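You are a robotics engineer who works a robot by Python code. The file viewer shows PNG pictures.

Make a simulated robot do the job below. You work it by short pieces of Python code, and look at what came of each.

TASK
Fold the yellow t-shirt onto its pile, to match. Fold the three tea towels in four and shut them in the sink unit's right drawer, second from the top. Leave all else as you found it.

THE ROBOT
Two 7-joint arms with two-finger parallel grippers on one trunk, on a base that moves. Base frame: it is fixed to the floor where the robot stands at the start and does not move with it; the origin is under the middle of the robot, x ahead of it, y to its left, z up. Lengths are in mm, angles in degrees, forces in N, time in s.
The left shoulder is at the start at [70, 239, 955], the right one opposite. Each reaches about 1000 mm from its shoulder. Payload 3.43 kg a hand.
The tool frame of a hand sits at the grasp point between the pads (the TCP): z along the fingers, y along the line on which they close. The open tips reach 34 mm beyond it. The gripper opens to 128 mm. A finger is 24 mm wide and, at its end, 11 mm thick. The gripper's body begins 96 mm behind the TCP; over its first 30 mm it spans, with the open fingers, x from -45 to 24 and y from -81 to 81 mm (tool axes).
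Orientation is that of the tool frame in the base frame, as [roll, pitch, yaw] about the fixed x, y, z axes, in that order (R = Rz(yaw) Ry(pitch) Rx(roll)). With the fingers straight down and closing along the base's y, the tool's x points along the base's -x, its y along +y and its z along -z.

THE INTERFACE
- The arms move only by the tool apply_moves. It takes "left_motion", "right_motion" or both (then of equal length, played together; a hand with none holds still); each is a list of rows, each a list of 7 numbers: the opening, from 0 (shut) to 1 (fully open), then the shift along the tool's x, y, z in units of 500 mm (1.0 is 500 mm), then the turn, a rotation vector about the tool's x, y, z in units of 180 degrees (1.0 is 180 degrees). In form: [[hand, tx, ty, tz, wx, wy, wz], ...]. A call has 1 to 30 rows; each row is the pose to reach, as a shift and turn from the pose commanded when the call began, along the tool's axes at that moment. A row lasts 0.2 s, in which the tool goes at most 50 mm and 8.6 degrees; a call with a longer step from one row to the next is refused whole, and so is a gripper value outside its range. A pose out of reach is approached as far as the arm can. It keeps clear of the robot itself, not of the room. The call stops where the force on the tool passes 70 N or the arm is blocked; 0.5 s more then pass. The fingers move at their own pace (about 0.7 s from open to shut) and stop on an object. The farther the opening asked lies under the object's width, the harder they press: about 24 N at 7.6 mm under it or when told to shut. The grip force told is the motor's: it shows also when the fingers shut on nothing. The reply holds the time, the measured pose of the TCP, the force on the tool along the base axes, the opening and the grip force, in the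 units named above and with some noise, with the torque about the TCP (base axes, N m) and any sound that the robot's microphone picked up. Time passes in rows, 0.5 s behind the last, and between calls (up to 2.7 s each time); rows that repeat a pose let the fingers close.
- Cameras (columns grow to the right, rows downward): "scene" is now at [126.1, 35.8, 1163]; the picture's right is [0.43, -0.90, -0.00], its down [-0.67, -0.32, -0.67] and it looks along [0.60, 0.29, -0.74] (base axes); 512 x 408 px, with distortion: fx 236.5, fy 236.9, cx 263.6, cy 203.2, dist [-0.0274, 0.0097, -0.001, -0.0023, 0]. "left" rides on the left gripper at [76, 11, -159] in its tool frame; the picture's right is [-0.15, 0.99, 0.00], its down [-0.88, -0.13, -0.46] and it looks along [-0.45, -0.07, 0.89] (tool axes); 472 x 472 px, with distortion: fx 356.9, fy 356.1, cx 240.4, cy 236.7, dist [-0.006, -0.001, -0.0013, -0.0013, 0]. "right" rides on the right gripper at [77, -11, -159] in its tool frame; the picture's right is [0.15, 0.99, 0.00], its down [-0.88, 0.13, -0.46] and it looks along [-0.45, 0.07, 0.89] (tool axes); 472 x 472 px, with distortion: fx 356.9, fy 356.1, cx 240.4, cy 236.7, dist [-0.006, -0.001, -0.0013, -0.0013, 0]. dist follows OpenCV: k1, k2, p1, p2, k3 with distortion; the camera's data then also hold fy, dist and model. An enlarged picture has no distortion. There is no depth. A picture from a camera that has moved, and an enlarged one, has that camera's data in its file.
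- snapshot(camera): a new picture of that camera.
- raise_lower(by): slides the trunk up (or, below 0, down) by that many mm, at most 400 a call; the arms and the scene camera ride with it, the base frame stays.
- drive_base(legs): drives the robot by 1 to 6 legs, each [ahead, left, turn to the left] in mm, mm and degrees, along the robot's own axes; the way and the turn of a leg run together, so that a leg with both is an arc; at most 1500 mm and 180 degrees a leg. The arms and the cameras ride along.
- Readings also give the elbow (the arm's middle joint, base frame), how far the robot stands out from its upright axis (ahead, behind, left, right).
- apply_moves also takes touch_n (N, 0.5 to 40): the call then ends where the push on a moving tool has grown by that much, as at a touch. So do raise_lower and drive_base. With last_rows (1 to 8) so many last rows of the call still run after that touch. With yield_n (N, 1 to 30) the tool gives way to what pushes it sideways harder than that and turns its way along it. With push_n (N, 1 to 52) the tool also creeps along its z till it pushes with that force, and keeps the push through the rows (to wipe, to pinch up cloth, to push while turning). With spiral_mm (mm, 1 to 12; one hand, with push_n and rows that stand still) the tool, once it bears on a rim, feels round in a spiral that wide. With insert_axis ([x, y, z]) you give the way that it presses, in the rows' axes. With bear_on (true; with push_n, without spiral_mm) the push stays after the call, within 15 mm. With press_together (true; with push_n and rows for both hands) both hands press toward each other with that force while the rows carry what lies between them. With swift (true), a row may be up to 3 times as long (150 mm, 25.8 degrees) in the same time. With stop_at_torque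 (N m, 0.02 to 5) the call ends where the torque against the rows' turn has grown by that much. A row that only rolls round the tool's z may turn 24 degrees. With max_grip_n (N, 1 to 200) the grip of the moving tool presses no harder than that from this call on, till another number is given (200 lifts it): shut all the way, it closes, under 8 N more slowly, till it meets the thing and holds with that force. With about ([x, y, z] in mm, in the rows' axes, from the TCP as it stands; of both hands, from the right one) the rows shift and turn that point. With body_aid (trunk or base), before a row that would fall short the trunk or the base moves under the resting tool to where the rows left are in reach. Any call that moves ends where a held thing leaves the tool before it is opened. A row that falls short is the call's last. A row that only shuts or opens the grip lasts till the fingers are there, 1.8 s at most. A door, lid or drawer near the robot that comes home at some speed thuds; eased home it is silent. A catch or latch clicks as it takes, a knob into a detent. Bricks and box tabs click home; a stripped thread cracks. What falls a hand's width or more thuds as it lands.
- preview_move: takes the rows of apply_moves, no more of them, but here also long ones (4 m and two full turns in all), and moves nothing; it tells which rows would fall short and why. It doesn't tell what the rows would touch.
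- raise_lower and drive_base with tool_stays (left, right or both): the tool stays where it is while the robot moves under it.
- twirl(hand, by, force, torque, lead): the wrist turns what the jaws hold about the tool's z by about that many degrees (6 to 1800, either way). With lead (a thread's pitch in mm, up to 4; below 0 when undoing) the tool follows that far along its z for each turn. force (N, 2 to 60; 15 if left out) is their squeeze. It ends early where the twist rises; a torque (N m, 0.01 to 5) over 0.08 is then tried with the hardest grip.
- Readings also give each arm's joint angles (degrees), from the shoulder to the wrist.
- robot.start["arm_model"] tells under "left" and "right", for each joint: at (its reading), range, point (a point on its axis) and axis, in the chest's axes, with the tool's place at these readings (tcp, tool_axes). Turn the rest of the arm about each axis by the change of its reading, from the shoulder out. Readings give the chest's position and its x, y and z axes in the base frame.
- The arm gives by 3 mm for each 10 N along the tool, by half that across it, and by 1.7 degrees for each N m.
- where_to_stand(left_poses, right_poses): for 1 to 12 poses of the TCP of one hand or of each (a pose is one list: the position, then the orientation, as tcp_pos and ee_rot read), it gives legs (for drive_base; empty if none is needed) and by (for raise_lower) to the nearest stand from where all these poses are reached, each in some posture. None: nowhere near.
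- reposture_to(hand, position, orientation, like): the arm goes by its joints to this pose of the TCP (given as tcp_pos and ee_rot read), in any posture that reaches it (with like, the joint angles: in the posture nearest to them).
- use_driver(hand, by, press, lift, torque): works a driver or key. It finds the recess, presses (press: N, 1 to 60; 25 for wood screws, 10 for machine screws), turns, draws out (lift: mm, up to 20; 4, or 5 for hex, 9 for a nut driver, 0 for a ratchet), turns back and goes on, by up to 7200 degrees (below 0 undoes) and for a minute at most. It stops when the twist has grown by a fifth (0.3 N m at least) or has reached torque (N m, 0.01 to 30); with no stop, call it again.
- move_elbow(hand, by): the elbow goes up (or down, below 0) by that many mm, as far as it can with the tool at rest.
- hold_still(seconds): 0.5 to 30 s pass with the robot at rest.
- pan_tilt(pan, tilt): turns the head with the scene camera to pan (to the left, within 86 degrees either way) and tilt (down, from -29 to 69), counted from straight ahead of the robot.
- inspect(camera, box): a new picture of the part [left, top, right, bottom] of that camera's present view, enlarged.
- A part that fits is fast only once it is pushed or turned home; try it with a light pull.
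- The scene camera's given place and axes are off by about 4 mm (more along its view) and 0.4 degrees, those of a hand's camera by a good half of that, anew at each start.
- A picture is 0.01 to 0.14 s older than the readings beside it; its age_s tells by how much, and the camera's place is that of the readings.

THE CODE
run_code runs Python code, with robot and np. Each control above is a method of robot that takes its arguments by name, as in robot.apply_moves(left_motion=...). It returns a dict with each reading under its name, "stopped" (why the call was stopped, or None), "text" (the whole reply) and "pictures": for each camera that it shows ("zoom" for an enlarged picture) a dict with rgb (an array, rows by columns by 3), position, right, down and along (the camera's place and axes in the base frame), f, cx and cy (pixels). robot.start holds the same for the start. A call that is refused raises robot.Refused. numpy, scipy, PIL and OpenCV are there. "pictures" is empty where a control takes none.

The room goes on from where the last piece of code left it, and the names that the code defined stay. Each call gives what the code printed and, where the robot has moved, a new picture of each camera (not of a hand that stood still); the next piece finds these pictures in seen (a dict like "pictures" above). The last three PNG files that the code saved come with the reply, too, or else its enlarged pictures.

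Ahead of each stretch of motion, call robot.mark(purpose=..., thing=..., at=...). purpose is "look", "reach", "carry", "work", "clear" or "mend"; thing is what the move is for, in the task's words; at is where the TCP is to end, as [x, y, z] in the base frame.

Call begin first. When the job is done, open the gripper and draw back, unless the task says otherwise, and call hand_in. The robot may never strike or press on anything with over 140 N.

Request:
begin()

```text
The code runs in /workdir/runs/start0.
time: 0.0
left_tcp_pos: [407.4, 326.2, 772.1]
left_ee_rot: [-179.9, -0.2, 180.0]
left_wrist_force: [0.0, 0.0, 0.0]
left_ft_torque: [0.0, 0.0, 0.0]
left_width: 128.1
left_grasp_force: 0.0
left_joint angles: [77.8, 66.8, -64.1, 137.3, 97.6, -103.4, 70.4]
left_elbow: [264.0, 621.9, 928.0]
right_tcp_pos: [361.3, -19.0, 807.9]
right_ee_rot: [180.0, -0.1, -180.0]
right_wrist_force: [0.0, 0.0, 0.0]
right_ft_torque: [0.0, 0.0, 0.0]
right_width: 128.1
right_grasp_force: 0.1
right_joint angles: [95.1, 16.3, -77.6, 133.3, -77.0, 96.6, -61.7]
right_elbow: [488.0, -329.0, 1000.0]
trunk travel left (down, up): [-435.0, 505.0]
robot x, y, heading: [2.0, -0.9, -0.2]
stands out: [570.0, 300.0, 700.0, 410.0]
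chest position: [3.3, 1.3, 954.9]
chest axes: [[1.0, 0.0, -0.0034], [0.0, 1.0, -0.0014], [0.0034, 0.0014, 1.0]]
head pan, tilt: [25.4, 47.8]
at 0 s; pictures: scene, right, left
```

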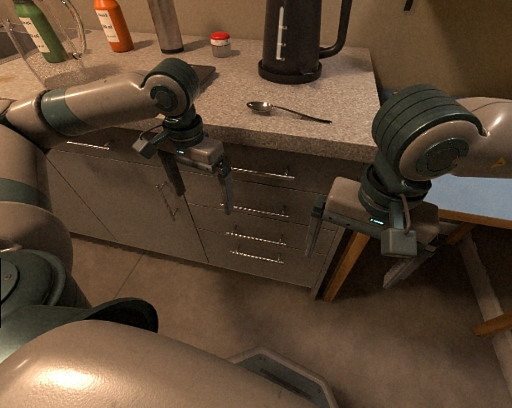

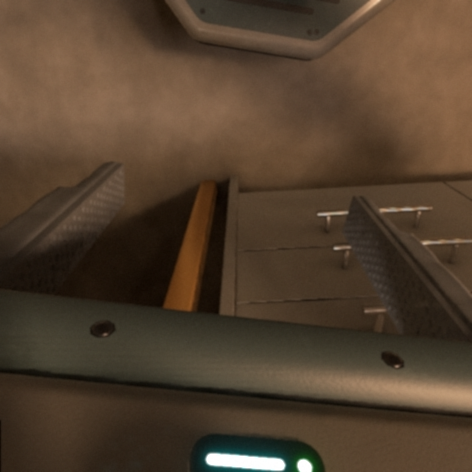

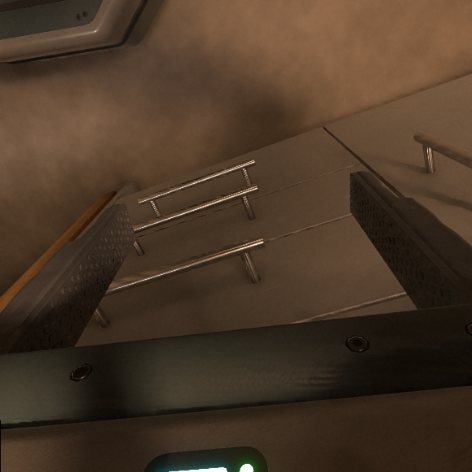

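```python
import numpy as np, cv2
from PIL import Image
print(robot.start.keys())
print({k:v for k,v in robot.start['pictures']['scene'].items() if k!='rgb'})
print(robot.start['arm_model'])
def save(p,name,scale=1):
    im=Image.fromarray(p['rgb'] if isinstance(p,dict) else p)
    if scale!=1: im=im.resize((int(im.width*scale),int(im.height*scale)),Image.LANCZOS)
    im.save(name)
robot.mark(purpose="look",thing="the table with the t-shirt and tea towels",at=[361,-19,808])
r=robot.pan_tilt(pan=-35,tilt=30)
print(r['text'])
P1=r['pictures']
print(P1.keys())
```

```text
dict_keys(['stopped', 'text', 'time', 'left_tcp_pos', 'left_ee_rot', 'left_wrist_force', 'left_ft_torque', 'left_width', 'left_grasp_force', 'left_joint angles', 'left_elbow', 'right_tcp_pos', 'right_ee_rot', 'right_wrist_force', 'right_ft_torque', 'right_width', 'right_grasp_force', 'right_joint angles', 'right_elbow', 'trunk travel left (down, up)', 'robot x, y, heading', 'stands out', 'chest position', 'chest axes', 'head pan, tilt', 'pictures', 'arm_model'])
{'position': array([ 126.1,   35.8, 1163. ]), 'right': array([ 4.295e-01, -9.031e-01, -2.000e-04]), 'down': array([-0.6717, -0.3193, -0.6684]), 'along': array([ 0.6036,  0.2872, -0.7438]), 'f': 236.5, 'cx': 263.6, 'cy': 203.2, 'fy': 236.9, 'dist': array([-0.0274,  0.0097, -0.001 , -0.0023,  0.    ]), 'model': 'radial', 'age_s': 0.074}
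{'left': {'at': [77.8, 66.8, -64.09, 137.3, 97.65, -103.43, 70.35], 'range': [[-66.0, 170.0], [-23.0, 147.0], [-147.0, 147.0], [2.0, 144.0], [-164.0, 164.0], [-115.0, 115.0], [-172.0, 172.0]], 'point': [[66.7, 162.0, 0.8], [66.7, 238.1, 0.9], [116.2, 356.3, -9.4], [261.2, 620.3, -25.3], [326.5, 533.5, 4.0], [401.3, 323.8, 57.2], [401.5, 323.9, 2.2]], 'axis': [[0.0, -1.0, -0.0014], [0.2079, -0.0013, 0.9781], [-0.3854, -0.9192, 0.0807], [0.2058, -0.1708, -0.9636], [-0.3269, 0.9161, -0.2322], [-0.9416, -0.3368, -0.0033], [-0.0031, -0.0011, 1.0]], 'slides': [False, False, False, False, False, False, False], 'tcp': [402.0, 324.1, -178.8], 'tool_axes': [[-1.0, -0.0006, -0.0031], [-0.0006, 1.0, 0.0011], [0.0031, 0.0011, -1.0]]}, 'right': {'at': [95.11, 16.32, -77.65, 133.27, -77.03, 96.59, -61.73], 'range': [[-66.0, 170.0], [-23.0, 147.0], [-147.0, 147.0], [2.0, 144.0], [-164.0, 164.0], [-115.0, 115.0], [-172.0, 172.0]], 'point': [[66.7, -164.6, 0.4], [66.7, -240.8, 0.3], [189.5, -276.9, 11.6], [484.4, -330.6, 45.9], [462.1, -222.0, 65.6], [354.4, -21.8, 91.7], [354.7, -21.6, 36.7]], 'axis': [[0.0, -1.0, -0.0014], [0.0924, 0.0014, -0.9957], [0.9556, -0.2811, 0.0883], [-0.1501, -0.2066, 0.9668], [-0.4705, 0.875, 0.1139], [-0.8811, -0.473, -0.0058], [0.0055, 0.002, -1.0]], 'slides': [False, False, False, False, False, False, False], 'tcp': [355.7, -21.3, -144.3], 'tool_axes': [[-1.0, 0.0007, -0.0055], [0.0007, 1.0, 0.002], [0.0055, 0.002, -1.0]]}}
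time: 1.7
left_tcp_pos: [407.3, 326.6, 771.9]
left_ee_rot: [-179.8, -0.3, 180.0]
left_wrist_force: [-0.2, -0.2, 0.1]
left_ft_torque: [0.03, -0.04, 0.0]
left_width: 128.1
left_grasp_force: 0.0
left_joint angles: [77.8, 66.9, -64.1, 137.2, 97.7, -103.4, 70.2]
left_elbow: [264.0, 621.9, 928.0]
right_tcp_pos: [361.3, -18.6, 808.2]
right_ee_rot: [-179.9, -0.1, -180.0]
right_wrist_force: [0.0, 0.0, 0.0]
right_ft_torque: [0.0, 0.0, 0.0]
right_width: 128.1
right_grasp_force: 0.1
right_joint angles: [95.1, 16.2, -77.6, 133.2, -76.9, 96.6, -61.8]
right_elbow: [488.0, -329.0, 1000.0]
trunk travel left (down, up): [-435.0, 505.0]
robot x, y, heading: [2.0, -0.9, -0.2]
stands out: [570.0, 300.0, 700.0, 410.0]
chest position: [3.3, 1.3, 954.9]
chest axes: [[1.0, 0.0, -0.0034], [0.0, 1.0, -0.0014], [0.0034, 0.0014, 1.0]]
head pan, tilt: [-35.0, 30.0]
dict_keys([])
at 2 s; pictures: scene
```

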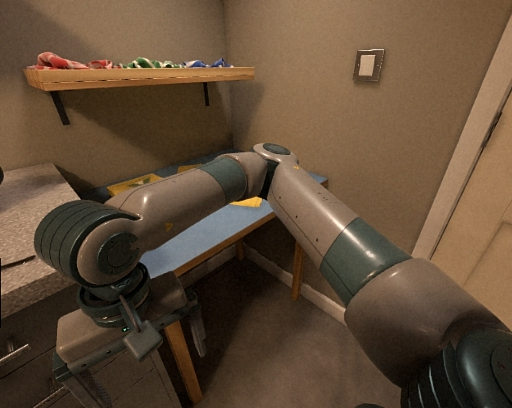

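```python
from scipy.spatial.transform import Rotation as Rot
import pickle, os
def ray(p,u,v):
    K=np.array([[p['f'],0,p['cx']],[0,p.get('fy',p['f']),p['cy']],[0,0,1]])
    d=p.get('dist',None)
    d=np.zeros(5) if d is None else np.array(d,float)
    xy=cv2.undistortPoints(np.array([[[u,v]]],float),K,d)[0,0]
    w=np.array(p['right'])*xy[0]+np.array(p['down'])*xy[1]+np.array(p['along'])
    return np.array(p['position'],float),w/np.linalg.norm(w)
def hit(p,u,v,z):
    o,w=ray(p,u,v); return o+w*(z-o[2])/w[2]
def hitplane(p,u,v,p0,n):
    o,w=ray(p,u,v); n=np.array(n,float); return o+w*(np.dot(np.array(p0)-o,n)/np.dot(w,n))
def proj(p,X):
    X=np.atleast_2d(np.array(X,float))-np.array(p['position'])
    c=np.stack([X@np.array(p['right']),X@np.array(p['down']),X@np.array(p['along'])],1)
    K=np.array([[p['f'],0,p['cx']],[0,p.get('fy',p['f']),p['cy']],[0,0,1]])
    d=p.get('dist',None)
    d=np.zeros(5) if d is None else np.array(d,float)
    uv,_=cv2.projectPoints(c,np.zeros(3),np.zeros(3),K,d)
    return uv[:,0]
def tri(obs):
    A=np.zeros((3,3));b=np.zeros(3);rs=[]
    for p,u,v in obs:
        o,w=ray(p,u,v);M=np.eye(3)-np.outer(w,w);A+=M;b+=M@o;rs.append((o,M))
    X=np.linalg.solve(A,b)
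    return X,[round(float(np.linalg.norm(M@(X-o))),1) for o,M in rs]
np.set_printoptions(precision=1,suppress=True)
S0=robot.start['pictures']['scene']
S1=seen['scene']
print({k:v for k,v in S1.items() if k!='rgb'})
z=robot.inspect(camera='scene',box=[0,20,280,130])
print(z['pictures'].keys(), z['pictures']['zoom']['rgb'].shape)
z2=robot.inspect(camera='scene',box=[60,120,340,290])
```

```text
{'position': array([ 129.1,  -51. , 1190. ]), 'right': array([-0.6, -0.8,  0. ]), 'down': array([-0.4,  0.3, -0.9]), 'along': array([ 0.7, -0.5, -0.5]), 'f': 236.5, 'cx': 263.6, 'cy': 203.2, 'fy': 236.9, 'dist': array([-0.,  0., -0., -0.,  0.]), 'model': 'radial', 'age_s': 0.074}
dict_keys(['zoom']) (410, 512, 3)
at 2 s; pictures: 004_zoom.png, 005_zoom.png
```

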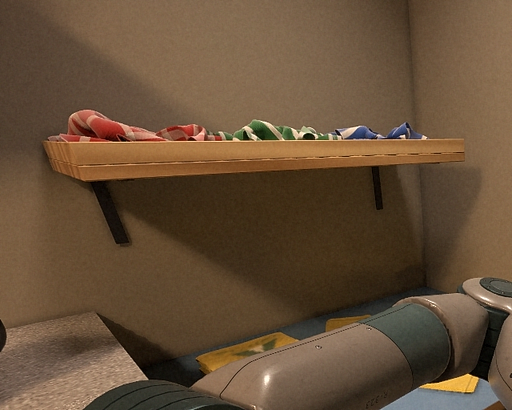

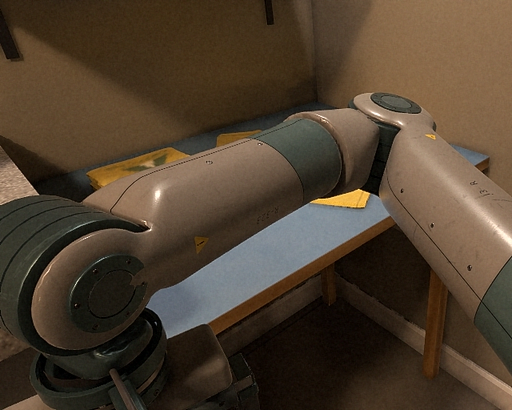

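```python
robot.mark(purpose="look",thing="the tea towels and the yellow t-shirt",at=[361,-19,1208])
r=robot.raise_lower(by=400)
def brief(r):
    for k in ['stopped','time','left_tcp_pos','left_ee_rot','left_wrist_force','left_width','left_grasp_force','left_joint angles','left_elbow','right_tcp_pos','right_ee_rot','right_wrist_force','right_width','right_grasp_force','right_joint angles','right_elbow','robot x, y, heading','chest position','stands out','head pan, tilt']:
        if k in r: print(k,':',r[k])
brief(r)
```

```text
stopped : None
time : 7.5
left_tcp_pos : [407.7, 327.0, 1171.6]
left_ee_rot : [-179.8, -0.3, 180.0]
left_wrist_force : [0.2, 0.0, -0.1]
left_width : 128.1
left_grasp_force : 0.0
left_joint angles : [77.9, 66.9, -64.1, 137.4, 97.8, -103.3, 70.3]
left_elbow : [263.0, 622.0, 1328.0]
right_tcp_pos : [361.6, -18.8, 1207.5]
right_ee_rot : [-179.9, -0.1, -180.0]
right_wrist_force : [0.9, -0.6, 0.0]
right_width : 128.1
right_grasp_force : 0.0
right_joint angles : [95.2, 16.3, -77.6, 133.4, -76.9, 96.6, -61.6]
right_elbow : [488.0, -329.0, 1400.0]
robot x, y, heading : [2.0, -0.9, -0.2]
chest position : [4.7, 1.9, 1354.4]
stands out : [570.0, 300.0, 700.0, 410.0]
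head pan, tilt : [-35.0, 30.0]
at 8 s; pictures: scene, right, left
```

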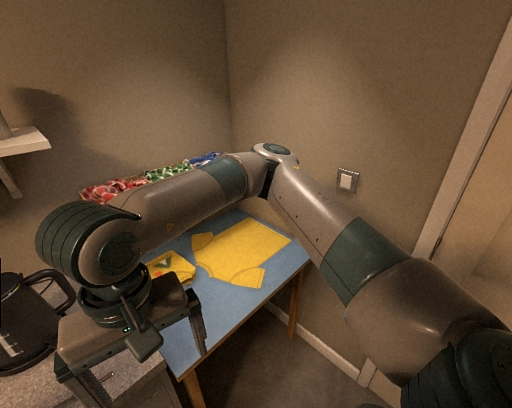

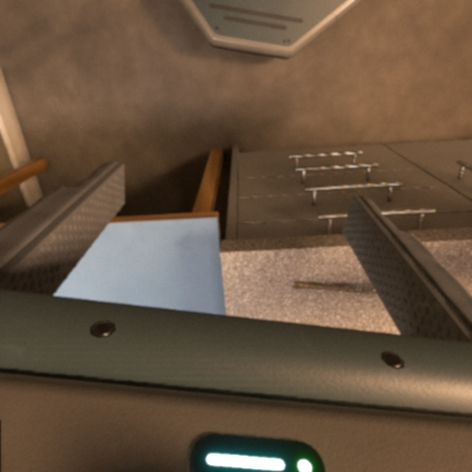

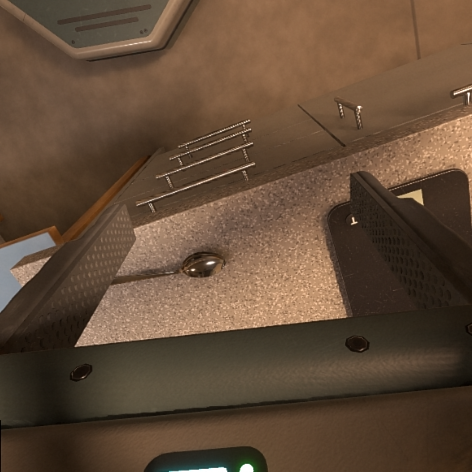

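```python
S2=seen['scene']; R2=seen['right']; L2=seen['left']
np.set_printoptions(precision=3,suppress=True)
print({k:v for k,v in S2.items() if k!='rgb'})
Z2a=robot.inspect(camera='scene',box=[130,195,320,345])['pictures']['zoom']
Z2b=robot.inspect(camera='scene',box=[70,130,240,230])['pictures']['zoom']
Z2c=robot.inspect(camera='scene',box=[135,235,215,300])['pictures']['zoom']
print({k:v for k,v in Z2a.items() if k!='rgb'})
```

```text
{'position': array([ 130.5,  -50.4, 1589.5]), 'right': array([-0.574, -0.819,  0.003]), 'down': array([-0.412,  0.286, -0.865]), 'along': array([ 0.708, -0.498, -0.501]), 'f': 236.5, 'cx': 263.6, 'cy': 203.2, 'fy': 236.9, 'dist': array([-0.027,  0.01 , -0.001, -0.002,  0.   ]), 'model': 'radial', 'age_s': 0.084}
{'position': array([ 130.5,  -50.4, 1589.5]), 'right': array([-0.574, -0.819,  0.003]), 'down': array([-0.412,  0.286, -0.865]), 'along': array([ 0.708, -0.498, -0.501]), 'f': 629.5, 'cx': 359.2, 'cy': 24.5, 'age_s': 0.084}
at 8 s; pictures: 008_zoom.png, 009_zoom.png, 010_zoom.png
```

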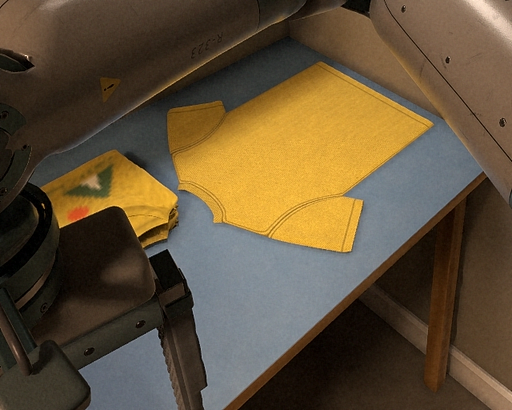

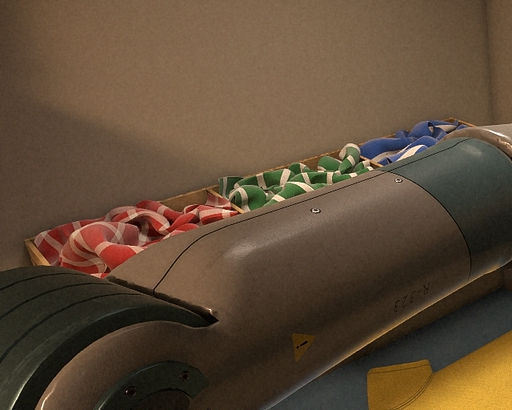

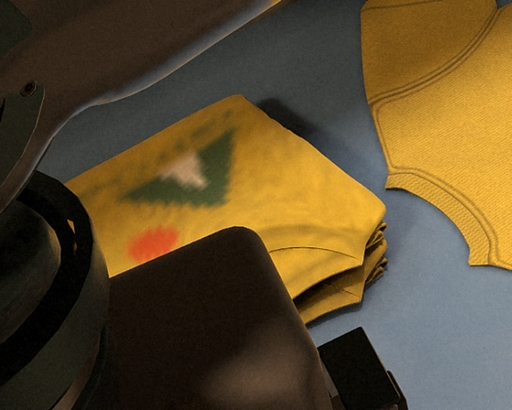

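```python
save(S1,'a1.png',2.5); save(S2,'a2.png',2.5); save(R2,'a3.png',2)
```

```text
at 8 s; pictures: a1.png, a2.png, a3.png
```

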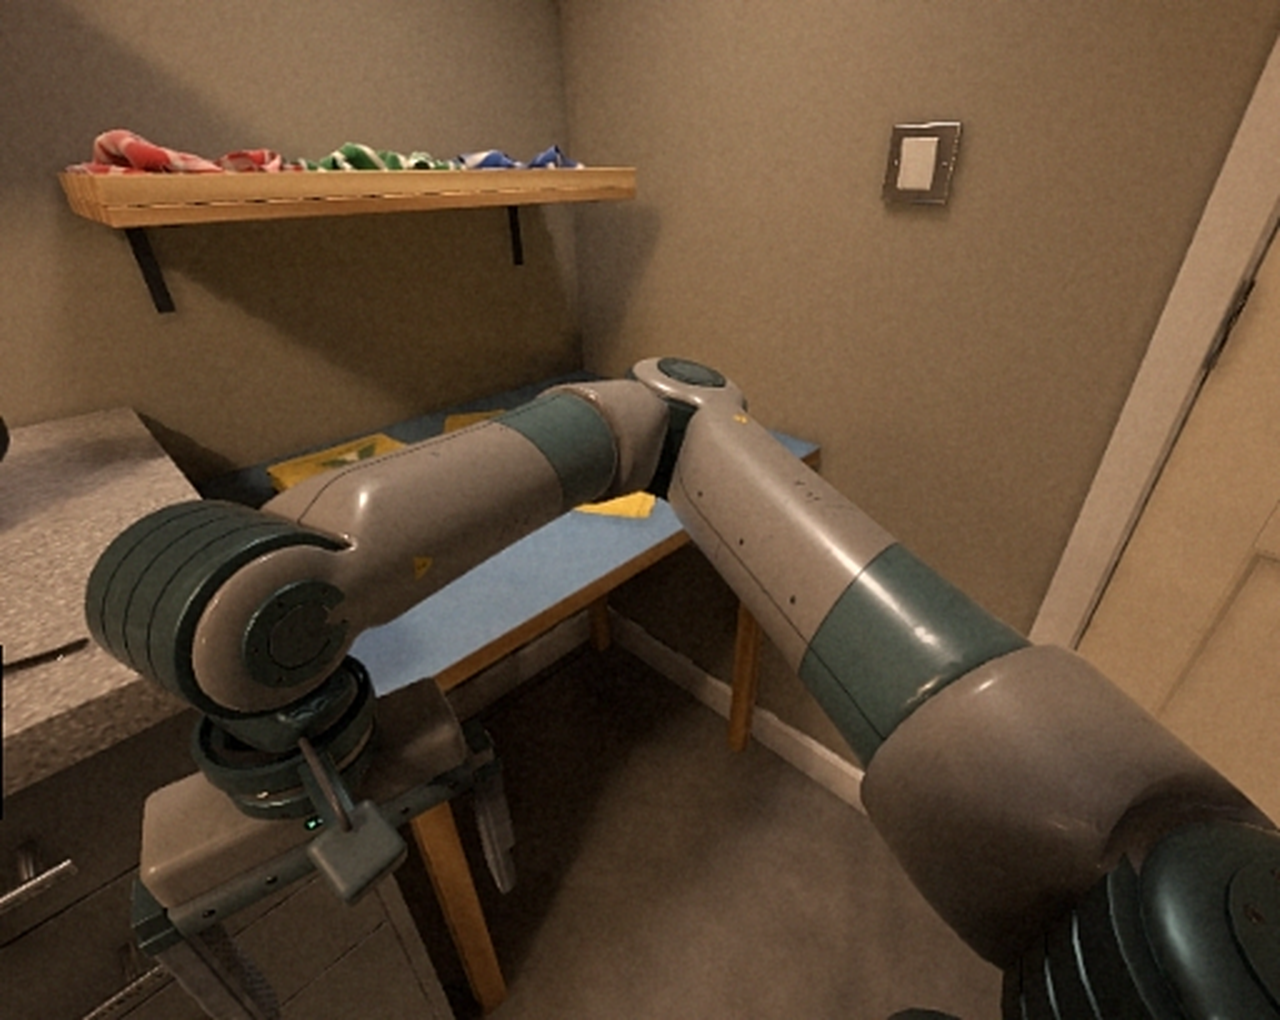

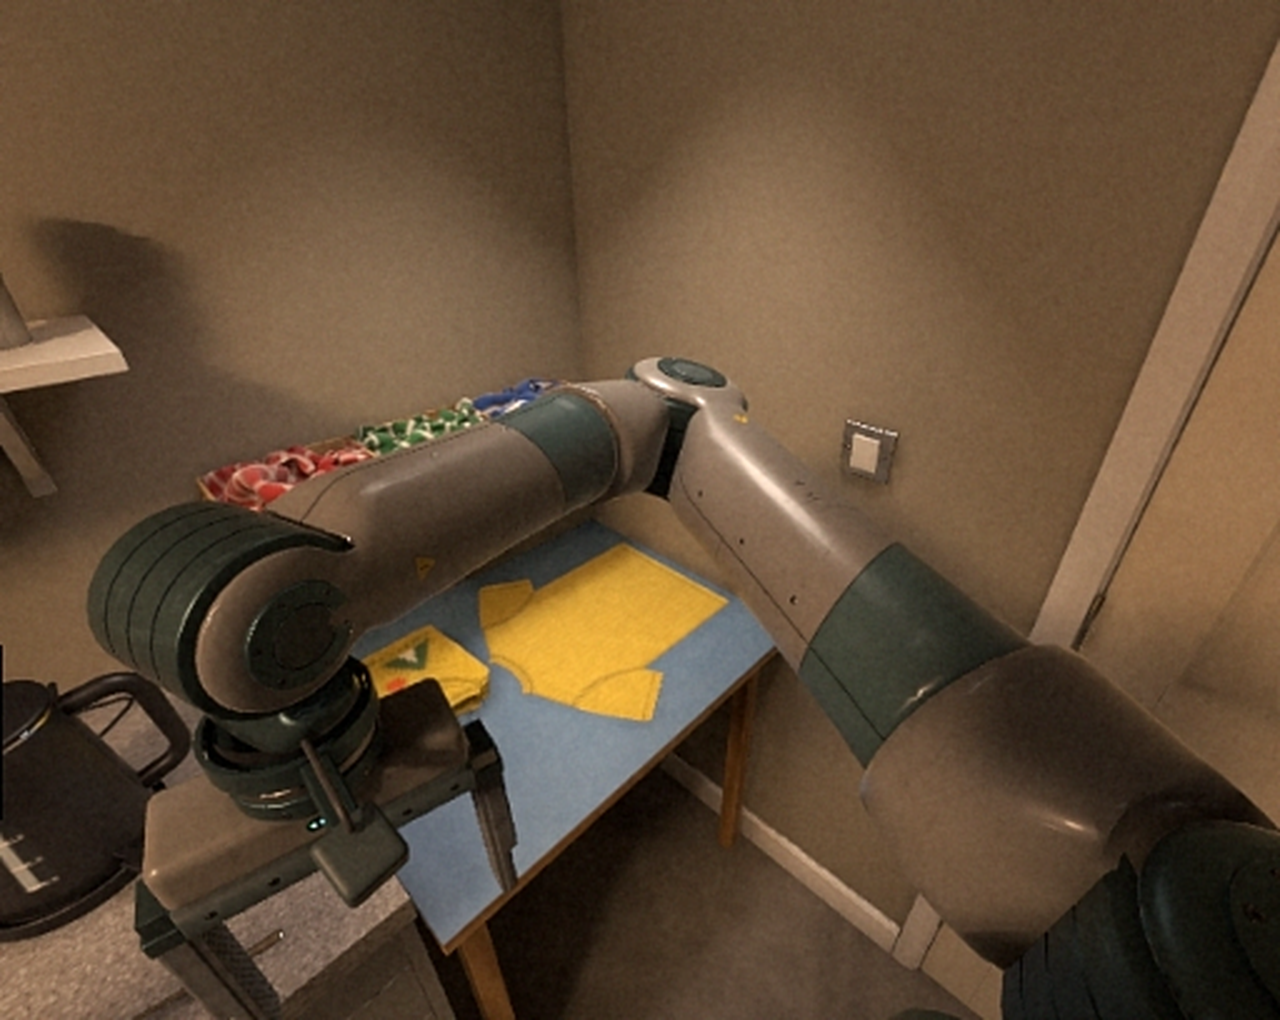

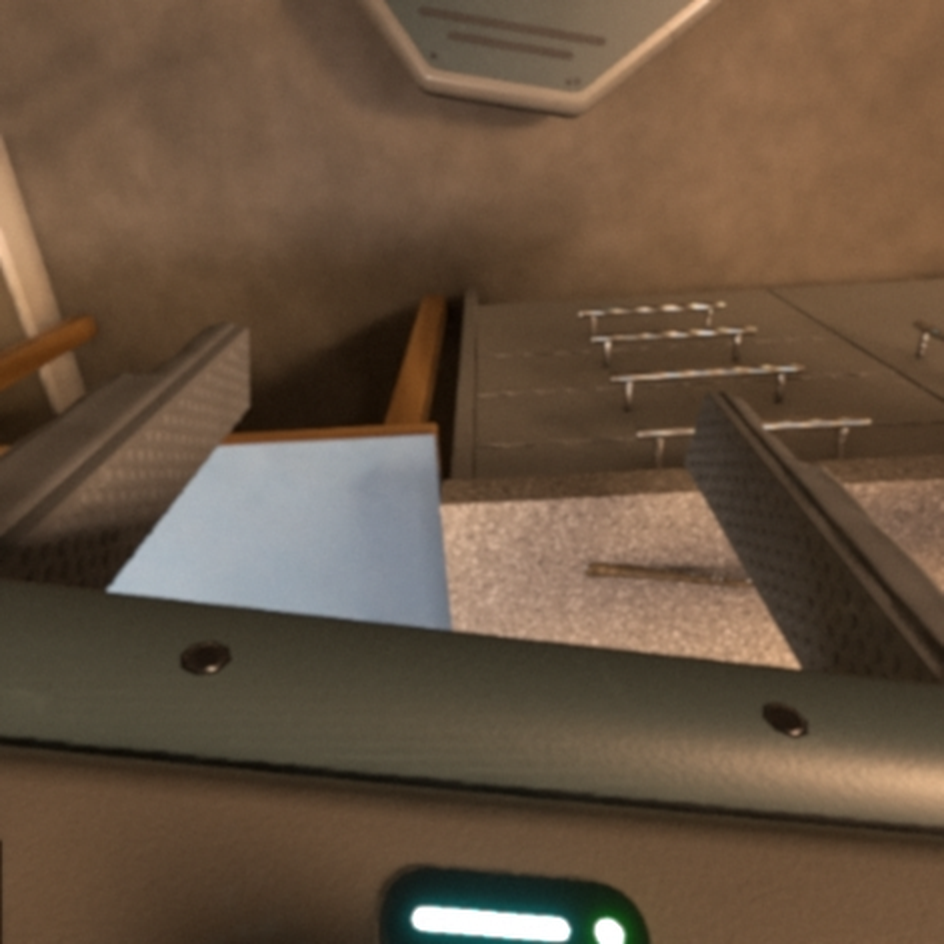

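```python
np.set_printoptions(precision=1,suppress=True)
def s(u,v,k=2.5): return ((u+.5)/k-.5,(v+.5)/k-.5)
print('table FL',tri([(S2,*s(443,947)),(R2,*s(434,434,2))]))
print('sleeve corner',tri([(S1,*s(647,517)),(S2,*s(651,720))]))
print('switch',tri([(S1,*s(918,163)),(S2,*s(867,454))]))
print('shelf back left',tri([(S1,*s(60,173)),(S2,*s(197,478))]))
print('counter FR',tri([(S2,*s(410,900)),(R2,*s(440,504,2))]))
print('table leg FR foot',hit(S1,*s(737,751),0),hit(S2,*s(728,848),0))
print('table leg FL foot',hit(S1,*s(487,1015),0))
print('skirting',hit(S1,*s(860,812),0),hit(S1,*s(620,640),0),hit(S2,*s(893,955),0))
for zt in (720,750):
  print(zt,'FR',hit(S1,*s(820,447),zt),'BR',hit(S2,*s(592,521),zt),'front',hit(S2,*s(775,645),zt),hit(S2,*s(443,947),zt))
  print(' shirt',[hit(S2,*s(*q),zt) for q in [(623,543),(727,601),(651,720),(663,673),(524,692),(490,662),(480,587),(530,579)]])
```

```text
table FL (array([504.9, -36.4, 881.5]), [2.1, 2.1])
sleeve corner (array([ 697.9, -432. ,  780.7]), [1.3, 1.3])
switch (array([ 638. , -807. , 1198.4]), [1.7, 1.7])
shelf back left (array([1173.9,   68.5, 1184.3]), [1.6, 1.6])
counter FR (array([ 479.5,  -26.8, 1029.5]), [2.0, 2.0])
table leg FR foot [ 770.9 -729.1    0. ] [ 767.8 -730.8    0. ]
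table leg FL foot [620.9 -58.4   0. ]
skirting [ 501.3 -842.7    0. ] [1252.6 -702.3    0. ] [ 347.8 -881.6    0. ]
720 FR [ 810.7 -911.7  720. ] BR [1410.7 -717.3  720. ] front [ 751.1 -785.8  720. ] [591.2 -35.6 720. ]
 shirt [array([1264.9, -729.5,  720. ]), array([ 920.6, -798.2,  720. ]), array([ 739.7, -461.8,  720. ]), array([ 821.7, -546.6,  720. ]), array([ 933.5, -299.8,  720. ]), array([1046.6, -275.8,  720. ]), array([1297.5, -348.1,  720. ]), array([1258.9, -459.5,  720. ])]
750 FR [ 767.2 -856.8  750. ] BR [1366.6 -694.3  750. ] front [ 729.7 -760.5  750. ] [575.3 -36.1 750. ]
 shirt [array([1225.8, -706.1,  750. ]), array([ 893.3, -772.4,  750. ]), array([ 718.7, -447.6,  750. ]), array([ 797.9, -529.4,  750. ]), array([ 905.8, -291.2,  750. ]), array([1015., -268.,  750.]), array([1257.2, -337.8,  750. ]), array([1220. , -445.3,  750. ])]
at 8 s; pictures: none, as the robot has not moved
```

```python
robot.mark(purpose="look",thing="the way to the table",at=[361,-19,1208])
r=robot.pan_tilt(pan=-86,tilt=55)
S3=robot.snapshot(camera='scene')['pictures']['scene']
save(S3,'a1.png',2)
p=robot.preview_move(right_motion=[[1,0,0,0.1,0,0,0]])
print(p)
```

```text
{'stopped': None, 'text': 'every row is in reach', 'every row is in reach': '', 'pictures': {}}
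at 9 s; pictures: scene, a1.png
```

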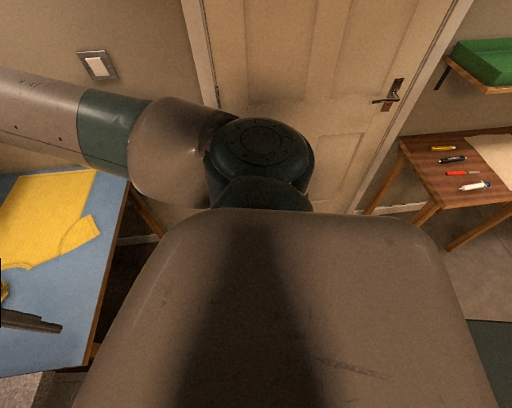

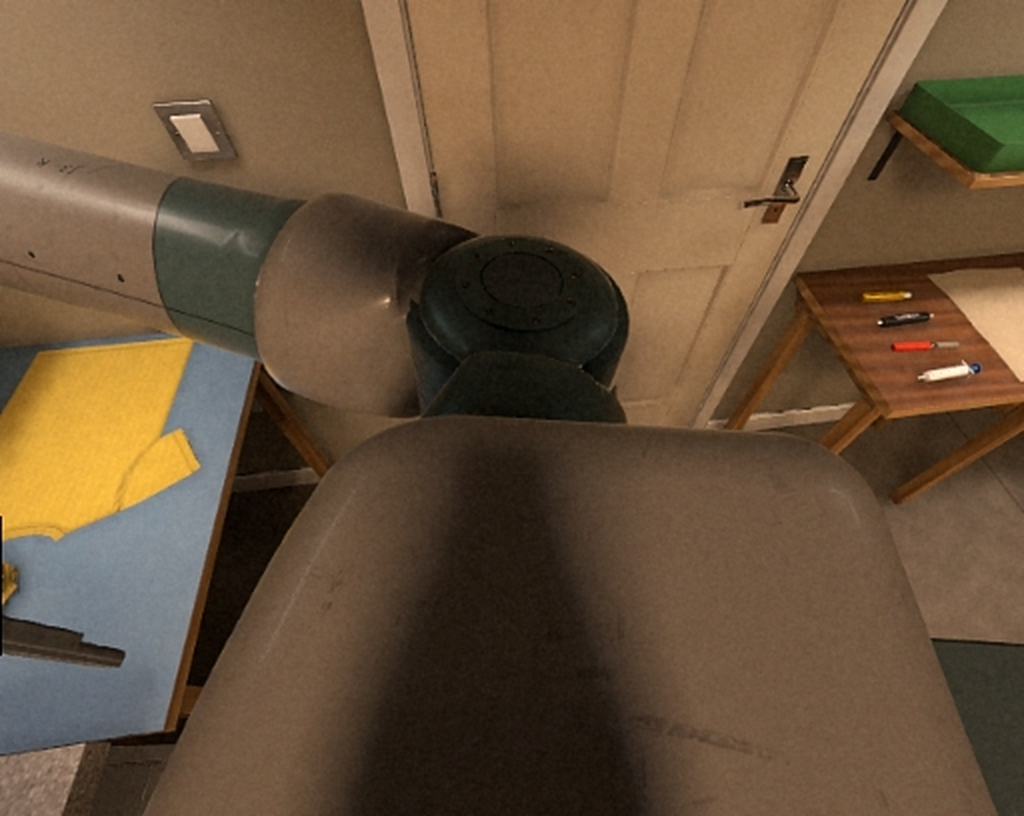

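```python
robot.mark(purpose="look",thing="the sink unit",at=[361,-19,1208])
r=robot.pan_tilt(pan=50,tilt=45)
S4=robot.snapshot(camera='scene')['pictures']['scene']
save(S4,'a1.png',2); save(S0,'a2.png',2.5)
```

```text
at 12 s; pictures: scene, a1.png, a2.png
```

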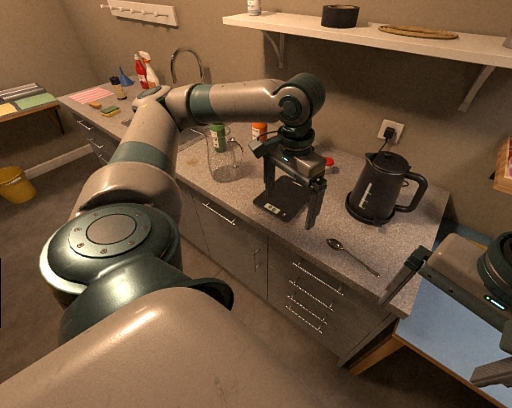

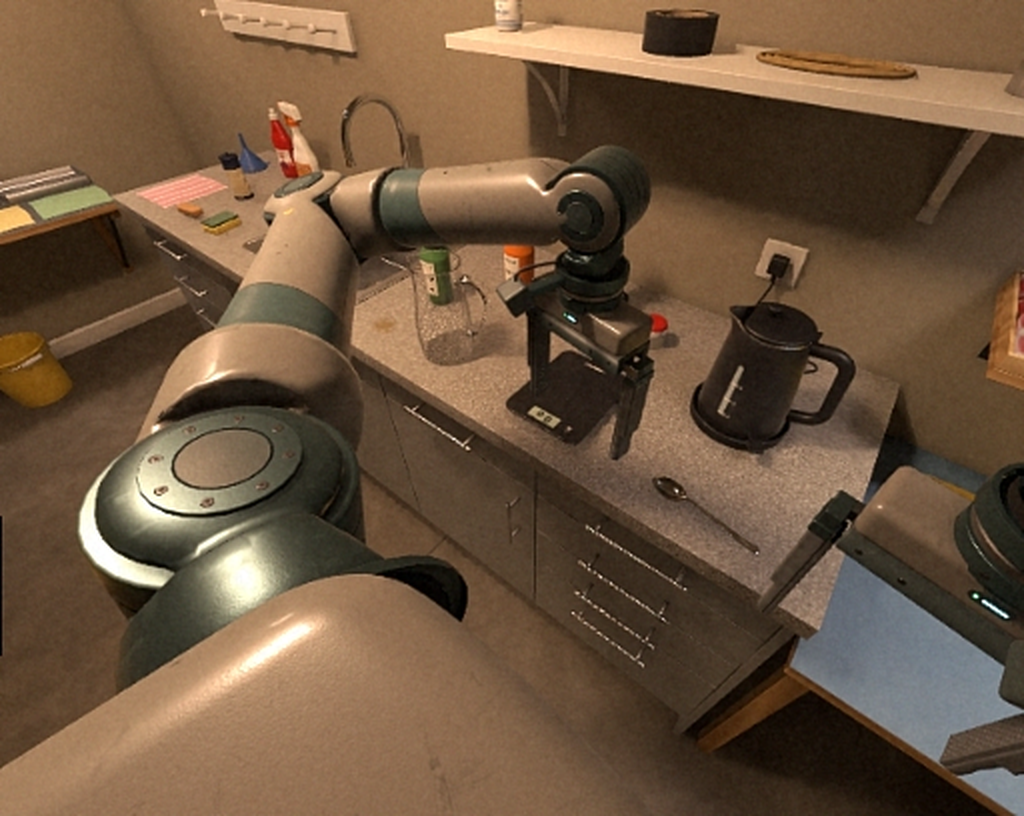

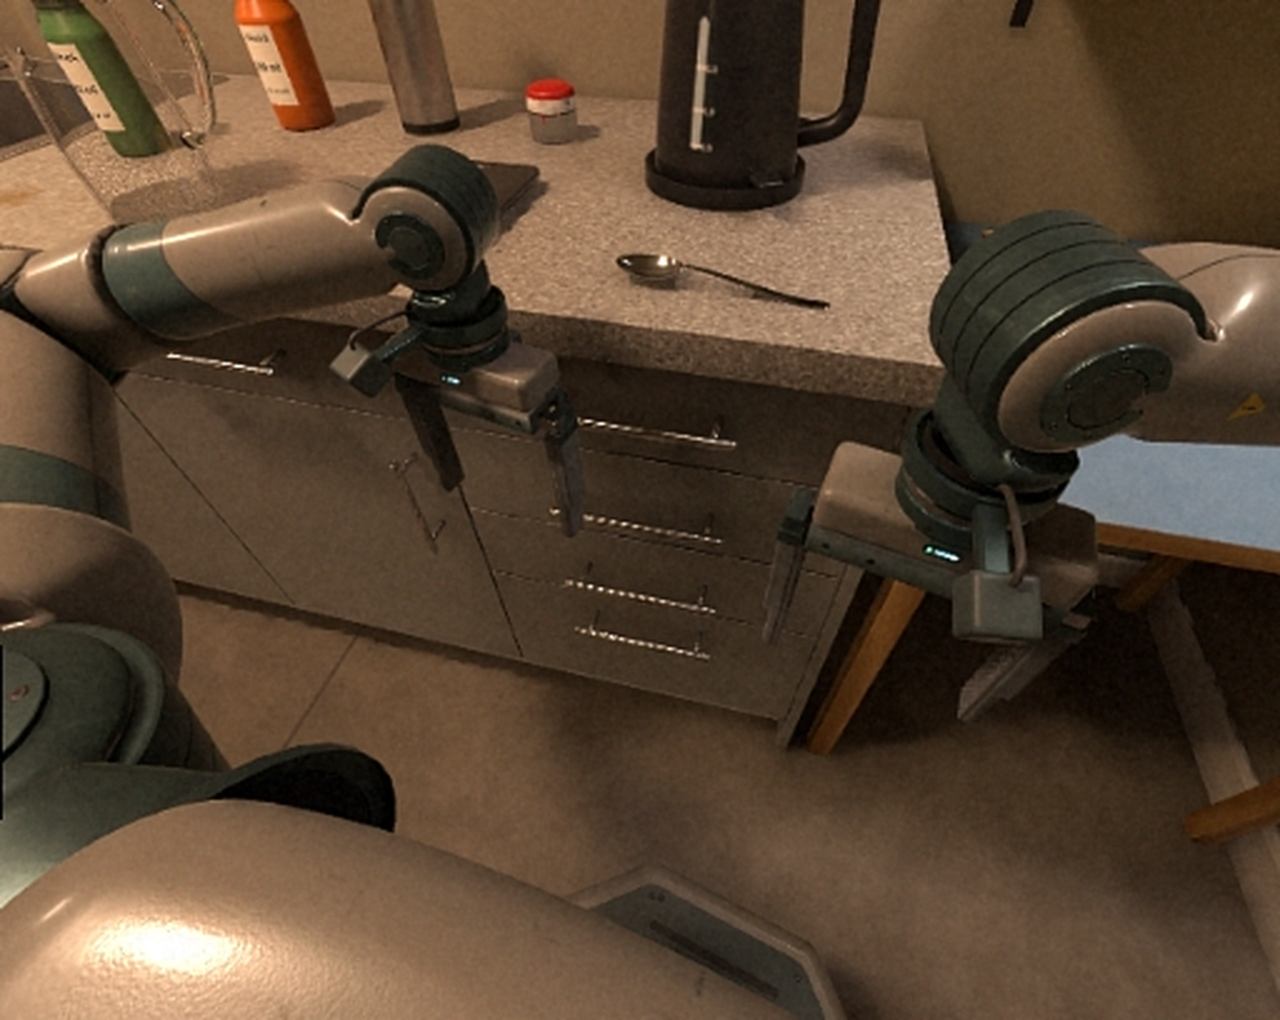

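```python
R0=robot.start['pictures']['right']; L0=robot.start['pictures']['left']
print('counter BR',tri([(S0,*s(921,121)),(S4,*s(899,381,2))]))
print('table FL',tri([(S2,*s(443,947)),(S4,*s(786,668,2)),(S3,*s(163,730,2))]))
print('h1 right end',tri([(S0,*s(735,443)),(S4,*s(687,590,2)),(R2,*s(638,434,2))]))
print('h2 right end',tri([(S0,*s(721,541)),(S4,*s(668,620,2)),(R2,*s(611,380,2)),(R0,318,214)]))
print('h2 left end',tri([(S0,*s(551,511)),(S4,*s(578,562,2)),(R2,*s(803,369,2)),(R0,432,208),(L0,263,241)]))
print('h3 right end',tri([(S0,*s(716,611)),(S4,*s(655,646,2)),(R2,*s(591,340,2))]))
print('h3 left end',tri([(S0,*s(565,582)),(S4,*s(574,592,2)),(R2,*s(757,328,2))]))
print('h4 right end',tri([(S0,*s(710,657)),(S4,*s(645,666,2)),(R2,*s(579,314,2))]))
print('spoon',tri([(S0,*s(828,305)),(S4,*s(758,552,2))]))
print('shelf FL bottom',tri([(S1,*s(113,228)),(S4,*s(986,376,2))]))
```

```text
counter BR (array([1175.1,  117.2,  909.2]), [3.0, 3.0])
table FL (array([613.8, -34.5, 676.2]), [0.7, 4.1, 3.5])
h1 right end (array([518.7, 145.8, 802.7]), [1.8, 5.8, 7.6])
h2 right end (array([492.1, 127.7, 656.8]), [30.6, 40.8, 25.3, 95.1])
h2 left end (array([488. , 337. , 587.4]), [46.4, 35.1, 29.8, 121.0, 22.3])
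h3 right end (array([520.6, 144.4, 520.3]), [0.6, 9.2, 9.8])
h3 left end (array([474.8, 339.2, 520.6]), [2.3, 6.0, 7.9])
h4 right end (array([516.9, 142.3, 406.5]), [1.3, 7.4, 8.6])
spoon (array([592.1, 103.7, 913.8]), [0.5, 0.5])
shelf FL bottom (array([ 906. ,   22.3, 1140.9]), [3.2, 3.2])
at 12 s; pictures: none, as the robot has not moved
```

```python
TH=np.radians(12.0)
def Rz(a): 
    c,s_=np.cos(a),np.sin(a); return np.array([[c,-s_,0],[s_,c,0],[0,0,1]])
RW=Rz(TH)   # room -> base
def W(p): return np.array(p,float)@RW.T      # room to base
def Rm(p): return np.array(p,float)@RW       # base to room
def ortho(p,x0,x1,y0,y1,z,res=1.0,grid=50,lab=True):
    # image: up=+X', left=+Y'
    xs=np.arange(x1,x0,-res); ys=np.arange(y1,y0,-res)
    XX,YY=np.meshgrid(xs,ys,indexing='ij')
    P=W(np.stack([XX.ravel(),YY.ravel(),np.full(XX.size,z)],1))
    X=P-np.array(p['position'])
    c=np.stack([X@np.array(p['right']),X@np.array(p['down']),X@np.array(p['along'])],1)
    x=c[:,0]/c[:,2];y=c[:,1]/c[:,2]
    d=p.get('dist',None); d=np.zeros(5) if d is None else d
    r2=x*x+y*y; k=1+d[0]*r2+d[1]*r2*r2
    xd=x*k+2*d[2]*x*y+d[3]*(r2+2*x*x); yd=y*k+d[2]*(r2+2*y*y)+2*d[3]*x*y
    u=(p['f']*xd+p['cx']); v=(p.get('fy',p['f'])*yd+p['cy'])
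    u[c[:,2]<=0]=-1e4
    im=cv2.remap(p['rgb'],u.reshape(XX.shape).astype(np.float32),v.reshape(XX.shape).astype(np.float32),cv2.INTER_CUBIC)
    if grid: im=drawgrid(im,x0,x1,y0,y1,res,grid)
    return im
def drawgrid(im,x0,x1,y0,y1,res,grid):
    ov=im.copy()
    for gx in range(int(np.ceil(x0/grid))*grid,int(x1),grid):
        r_=int(round((x1-gx)/res)); cv2.line(ov,(0,r_),(im.shape[1],r_),(255,255,255),1)
    for gy in range(int(np.ceil(y0/grid))*grid,int(y1),grid):
        c_=int(round((y1-gy)/res)); cv2.line(ov,(c_,0),(c_,im.shape[0]),(255,255,255),1)
    im=cv2.addWeighted(ov,0.25,im,0.75,0)
    for gx in range(int(np.ceil(x0/grid))*grid,int(x1),grid):
        cv2.putText(im,str(gx),(2,int((x1-gx)/res)-2),cv2.FONT_HERSHEY_SIMPLEX,0.4,(255,255,255),1)
    for gy in range(int(np.ceil(y0/grid))*grid,int(y1),grid):
        cv2.putText(im,str(gy),(int((y1-gy)/res)+2,12),cv2.FONT_HERSHEY_SIMPLEX,0.4,(255,255,255),1)
    return im
save(ortho(Z2a,500,1200,-1000,-100,780,0.9),'a1.png')
AM=robot.start['arm_model']
def fk(hand,q):
    m=AM[hand]; R=np.eye(3); t=np.zeros(3); pts=[];axs=[]
    for i in range(7):
        p=R@np.array(m['point'][i])+t; a=R@np.array(m['axis'][i]); a/=np.linalg.norm(a)
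        pts.append(p);axs.append(a)
        Ri=Rot.from_rotvec(a*np.radians(q[i]-m['at'][i])).as_matrix()
        R=Ri@R; t=Ri@(t-p)+p
    return R@np.array(m['tcp'])+t, R@np.array(m['tool_axes']).T, np.array(pts), np.array(axs)
for h in ('left','right'):
    print(h,fk(h,np.zeros(7))[0],'\n',fk(h,np.zeros(7))[2],'\n',fk(h,np.zeros(7))[3].round(2))
```

```text
left [   70.2   239.4 -1000.1] 
 [[  66.7  162.     0.8]
 [  66.7  238.1    0.9]
 [  67.2  238.3 -127.7]
 [ 101.   238.7 -427.4]
 [  68.7  238.8 -535.2]
 [  69.5  239.1 -764.1]
 [  69.7  239.2 -819.1]] 
 [[ 0. -1. -0.]
 [ 1.  0.  0.]
 [-0. -0.  1.]
 [ 0. -1. -0.]
 [-0. -0.  1.]
 [-0. -1. -0.]
 [-0. -0.  1.]]
right [   70.   -239.3 -1000.7] 
 [[  66.7 -164.6    0.4]
 [  66.7 -240.8    0.3]
 [  67.1 -240.6 -128.2]
 [ 100.8 -240.2 -428. ]
 [  68.5 -240.  -535.9]
 [  69.2 -239.7 -764.7]
 [  69.4 -239.5 -819.7]] 
 [[ 0. -1. -0.]
 [-1.  0. -0.]
 [ 0.  0. -1.]
 [ 0. -1. -0.]
 [ 0.  0. -1.]
 [ 0. -1. -0.]
 [ 0.  0. -1.]]
at 12 s; pictures: a1.png
```

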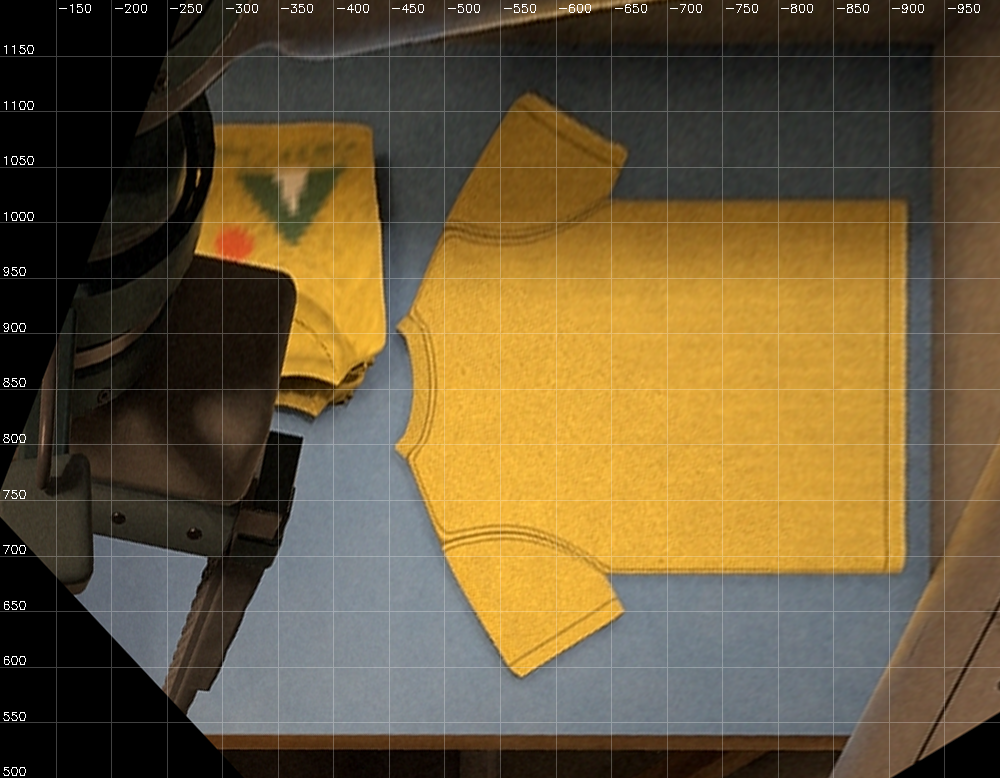

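```python
ZT=780.
def ori(phi,lam,roll=0):
    f,l=np.radians(phi),np.radians(lam)
    z=np.array([np.sin(l)*np.cos(f),np.sin(l)*np.sin(f),-np.cos(l)])
    x=np.array([-np.cos(l)*np.cos(f),-np.cos(l)*np.sin(f),-np.sin(l)])
    return np.stack([x,np.cross(z,x),z],1)@Rz(np.radians(roll))
def rod(a,t):
    K=np.array([[0,-a[2],a[1]],[a[2],0,-a[0]],[-a[1],a[0],0]]); return np.eye(3)+np.sin(t)*K+(1-np.cos(t))*K@K
_M={h:dict(p=np.array(AM[h]['point']),a=np.array([np.array(a)/np.linalg.norm(a) for a in AM[h]['axis']]),at=np.array(AM[h]['at']),tcp=np.array(AM[h]['tcp']),ax=Rot.from_matrix(np.array(AM[h]['tool_axes']).T).as_matrix(),rg=np.array(AM[h]['range'])) for h in AM}
def fk(hand,q):
    m=_M[hand]; R=np.eye(3); t=np.zeros(3); pts=np.zeros((7,3));axs=np.zeros((7,3))
    for i in range(7):
        p=R@m['p'][i]+t; a=R@m['a'][i]; pts[i]=p;axs[i]=a
        Ri=rod(a,np.radians(q[i]-m['at'][i])); R=Ri@R; t=Ri@(t-p)+p
    return R@m['tcp']+t, R@m['ax'], pts, axs
def jac(t,pts,axs): return np.vstack([np.cross(axs,t-pts).T/300.,axs.T])
def ik(hand,q,p,R,it=40):
    q=np.array(q,float); rg=_M[hand]['rg']
    for i in range(it):
        t,Rc,pts,axs=fk(hand,q)
        e=np.r_[(p-t)/300.,Rot.from_matrix(R@Rc.T).as_rotvec()]
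        n=np.linalg.norm(e)
        if n<5e-4: break
        if n>0.3: e*=0.3/n
        J=jac(t,pts,axs); w=np.ones(7)
        for _ in range(3):
            Jw=J*w; dq=w*(Jw.T@np.linalg.solve(Jw@Jw.T+1e-3*np.eye(6),e))
            qn=q+np.degrees(dq); bad=((qn<rg[:,0]+2)&(dq<0))|((qn>rg[:,1]-2)&(dq>0))
            if not (bad&(w>0)).any(): break
            w[bad]=0
        q=np.clip(qn,rg[:,0]+2,rg[:,1]-2)
    return q,n
# stand: (X',Y',heading in room deg, chest z)
def chest(st): return np.array([st[0],st[1],st[3]]),Rz(np.radians(st[2]))
BOX={'wallR':([-2000,-2000,0],[3000,-942,3000]),'wallB':([1165,-2000,0],[3000,3000,3000]),
 'shelf':([888,-915,1138],[1170,-165,1190]),'table':([538,-938,745],[1160,-152,780]),
 'counter':([535,-140,0],[1170,2200,912]),'kettle':([720,-75,900],[950,190,1160]),'switch':([410,-945,1150],[505,-925,1245])}
def bdist(P,b):
    lo,hi=np.array(b[0]),np.array(b[1]); d=np.maximum(np.maximum(lo-P,P-hi),0); o=np.linalg.norm(d,axis=1)
    ins=np.minimum(np.maximum(lo-P,P-hi).max(1),0); return o+ins
def spheres(hand,q,st):
    c,Rc=chest(st); t,R,pts,axs=fk(hand,q); t=Rc@t+c; R=Rc@R; pts=pts@Rc.T+c
    S=[];n=[]
    for k in np.linspace(0,1,6): S.append([*(pts[1]+k*(pts[3]-pts[1])),80-12*k]); n.append('upper' if k<1 else 'elbow')
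    for k in np.linspace(0.2,1,5): S.append([*(pts[3]+k*(pts[5]-pts[3])),55 if k<1 else 64]); n.append('fore' if k<1 else 'wrist')
    sg=11 if hand=='left' else -11
    for v,r_,nm in [((0,0,-165),52,'flange'),((80,sg,-165),32,'cam'),((-25,62,-118),24,'body'),((-25,-62,-118),24,'body'),((8,65,-112),20,'body'),((8,-65,-112),20,'body')]:
        S.append([*(t+R@np.array(v)),r_]); n.append(nm)
    return np.array(S),n,pts
def clear(hand,q,st,skip=()):
    S,n,pts=spheres(hand,q,st); best=(1e9,'','')
    for k,b in BOX.items():
        if k in skip: continue
        d=bdist(S[:,:3],b)-S[:,3]; i=d.argmin()
        if d[i]<best[0]: best=(round(float(d[i])),k,n[i])
    return best
def toch(st,p,R):
    c,Rc=chest(st); return Rc.T@(np.array(p,float)-c),Rc.T@R
def family(hand,st,p,R,q0,step=6):
    pc,Rc=toch(st,p,R); q,n=ik(hand,q0,pc,Rc,100)
    if n>2e-3: return []
    out=[q]; rg=_M[hand]['rg']
    for sg in (1,-1):
        qq=q.copy(); prev=None
        for i in range(50):
            t,_,pts,axs=fk(hand,qq); v=np.linalg.svd(jac(t,pts,axs))[2][-1]
            if prev is None: v=v*sg*(1 if v[2]>0 else -1)
            elif v@prev<0: v=-v
            prev=v; qn=qq+step*v
            if ((qn<rg[:,0]+2)|(qn>rg[:,1]-2)).any(): break
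            qq,n=ik(hand,qn,pc,Rc,10)
            if n>2e-3: break
            out.append(qq) if sg==1 else out.insert(0,qq)
    return out
QL=np.array(r['left_joint angles']); QR=np.array(r['right_joint angles'])
def show(hand,st,p,R,q0=None,every=3):
    F=family(hand,st,p,R,(QL if hand=='left' else QR) if q0 is None else q0)
    print(hand,p,'n',len(F))
    for q in F[::every]:
        print('   ',q.round(0),'elbow',spheres(hand,q,st)[2][3].round(0),clear(hand,q,st))
st=(260,-430,-5,1250)
show('right',st,(705,-885,805),ori(-45,35))
show('right',st,(1000,-885,805),ori(-35,45))
show('left',st,(1090,-580,805),ori(-15,45))
show('left',st,(620,-575,812),ori(-15,15))
```

```text
right (705, -885, 805) n 19
    [  90.   54. -141.  127. -155.   75.  -41.] elbow [  544. -1032.  1225.] (-158, 'wallR', 'elbow')
    [  81.   59. -129.  127. -156.   79.  -48.] elbow [  513. -1048.  1194.] (-174, 'wallR', 'elbow')
    [  72.   62. -116.  127. -157.   82.  -55.] elbow [  486. -1056.  1165.] (-182, 'wallR', 'elbow')
    [  61.   63. -103.  127. -158.   84.  -61.] elbow [  462. -1060.  1138.] (-186, 'wallR', 'elbow')
    [  51.   64.  -90.  127. -159.   86.  -66.] elbow [  441. -1059.  1113.] (-185, 'wallR', 'elbow')
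    [  40.   63.  -76.  127. -160.   88.  -71.] elbow [  421. -1056.  1087.] (-182, 'wallR', 'elbow')
    [  30.   62.  -63.  127. -162.   90.  -77.] elbow [  400. -1048.  1059.] (-174, 'wallR', 'elbow')
right (1000, -885, 805) n 16
    [  90.   30. -142.   79. -143.   48.  -56.] elbow [ 670. -902. 1226.] (-28, 'wallR', 'elbow')
    [  84.   34. -129.   79. -146.   53.  -65.] elbow [ 650. -927. 1195.] (-53, 'wallR', 'elbow')
    [  78.   38. -116.   79. -149.   57.  -73.] elbow [ 630. -943. 1162.] (-69, 'wallR', 'elbow')
    [  71.   40. -102.   79. -152.   61.  -81.] elbow [ 611. -952. 1128.] (-78, 'wallR', 'elbow')
    [  63.   40.  -89.   79. -156.   64.  -88.] elbow [ 593. -953. 1093.] (-79, 'wallR', 'elbow')
    [  55.   39.  -75.   79. -161.   66.  -96.] elbow [ 577. -947. 1058.] (-73, 'wallR', 'elbow')
left (1090, -580, 805) n 31
    [  83.  -12. -144.   47.   59.  -28.   95.] elbow [ 746. -340. 1178.] (26, 'shelf', 'fore')
    [  80.   -8. -131.   47.   52.  -33.   88.] elbow [ 749. -318. 1157.] (32, 'shelf', 'fore')
    [  76.   -5. -118.   47.   45.  -38.   80.] elbow [ 747. -301. 1132.] (43, 'shelf', 'fore')
    [  71.   -3. -105.   47.   38.  -42.   73.] elbow [ 741. -289. 1105.] (53, 'table', 'cam')
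    [ 66.  -3. -92.  47.  30. -45.  65.] elbow [ 731. -284. 1077.] (53, 'table', 'cam')
    [ 61.  -3. -79.  47.  23. -48.  57.] elbow [ 717. -285. 1050.] (53, 'table', 'cam')
    [ 56.  -5. -66.  47.  15. -50.  50.] elbow [ 701. -293. 1026.] (53, 'table', 'cam')
    [ 52.  -7. -52.  47.   7. -52.  42.] elbow [ 683. -307. 1006.] (53, 'table', 'cam')
    [ 48. -11. -40.  47.  -1. -52.  33.] elbow [ 665. -326.  992.] (53, 'table', 'cam')
    [ 45. -15. -27.  47.  -8. -52.  25.] elbow [ 648. -349.  983.] (53, 'table', 'cam')
    [ 43. -20. -14.  47. -16. -50.  17.] elbow [ 632. -375.  982.] (53, 'table', 'cam')
left (620, -575, 812) n 21
    [  98.  -20. -134.  116.   60.  -55.  138.] elbow [ 726. -398. 1287.] (118, 'table', 'body')
    [  90.  -13. -127.  116.   58.  -65.  131.] elbow [ 747. -355. 1235.] (80, 'shelf', 'elbow')
    [  82.   -7. -120.  116.   56.  -76.  123.] elbow [ 753. -317. 1177.] (67, 'shelf', 'elbow')
    [  73.   -3. -112.  116.   52.  -86.  116.] elbow [ 746. -287. 1117.] (76, 'shelf', 'elbow')
    [  64.   -0. -104.  116.   47.  -94.  108.] elbow [ 725. -264. 1058.] (113, 'shelf', 'elbow')
    [  55.    1.  -95.  116.   41. -102.  100.] elbow [ 694. -251. 1003.] (76, 'counter', 'elbow')
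    [  46.    2.  -87.  116.   34. -109.   91.] elbow [ 656. -246.  955.] (46, 'counter', 'elbow')
at 12 s; pictures: none, as the robot has not moved
```

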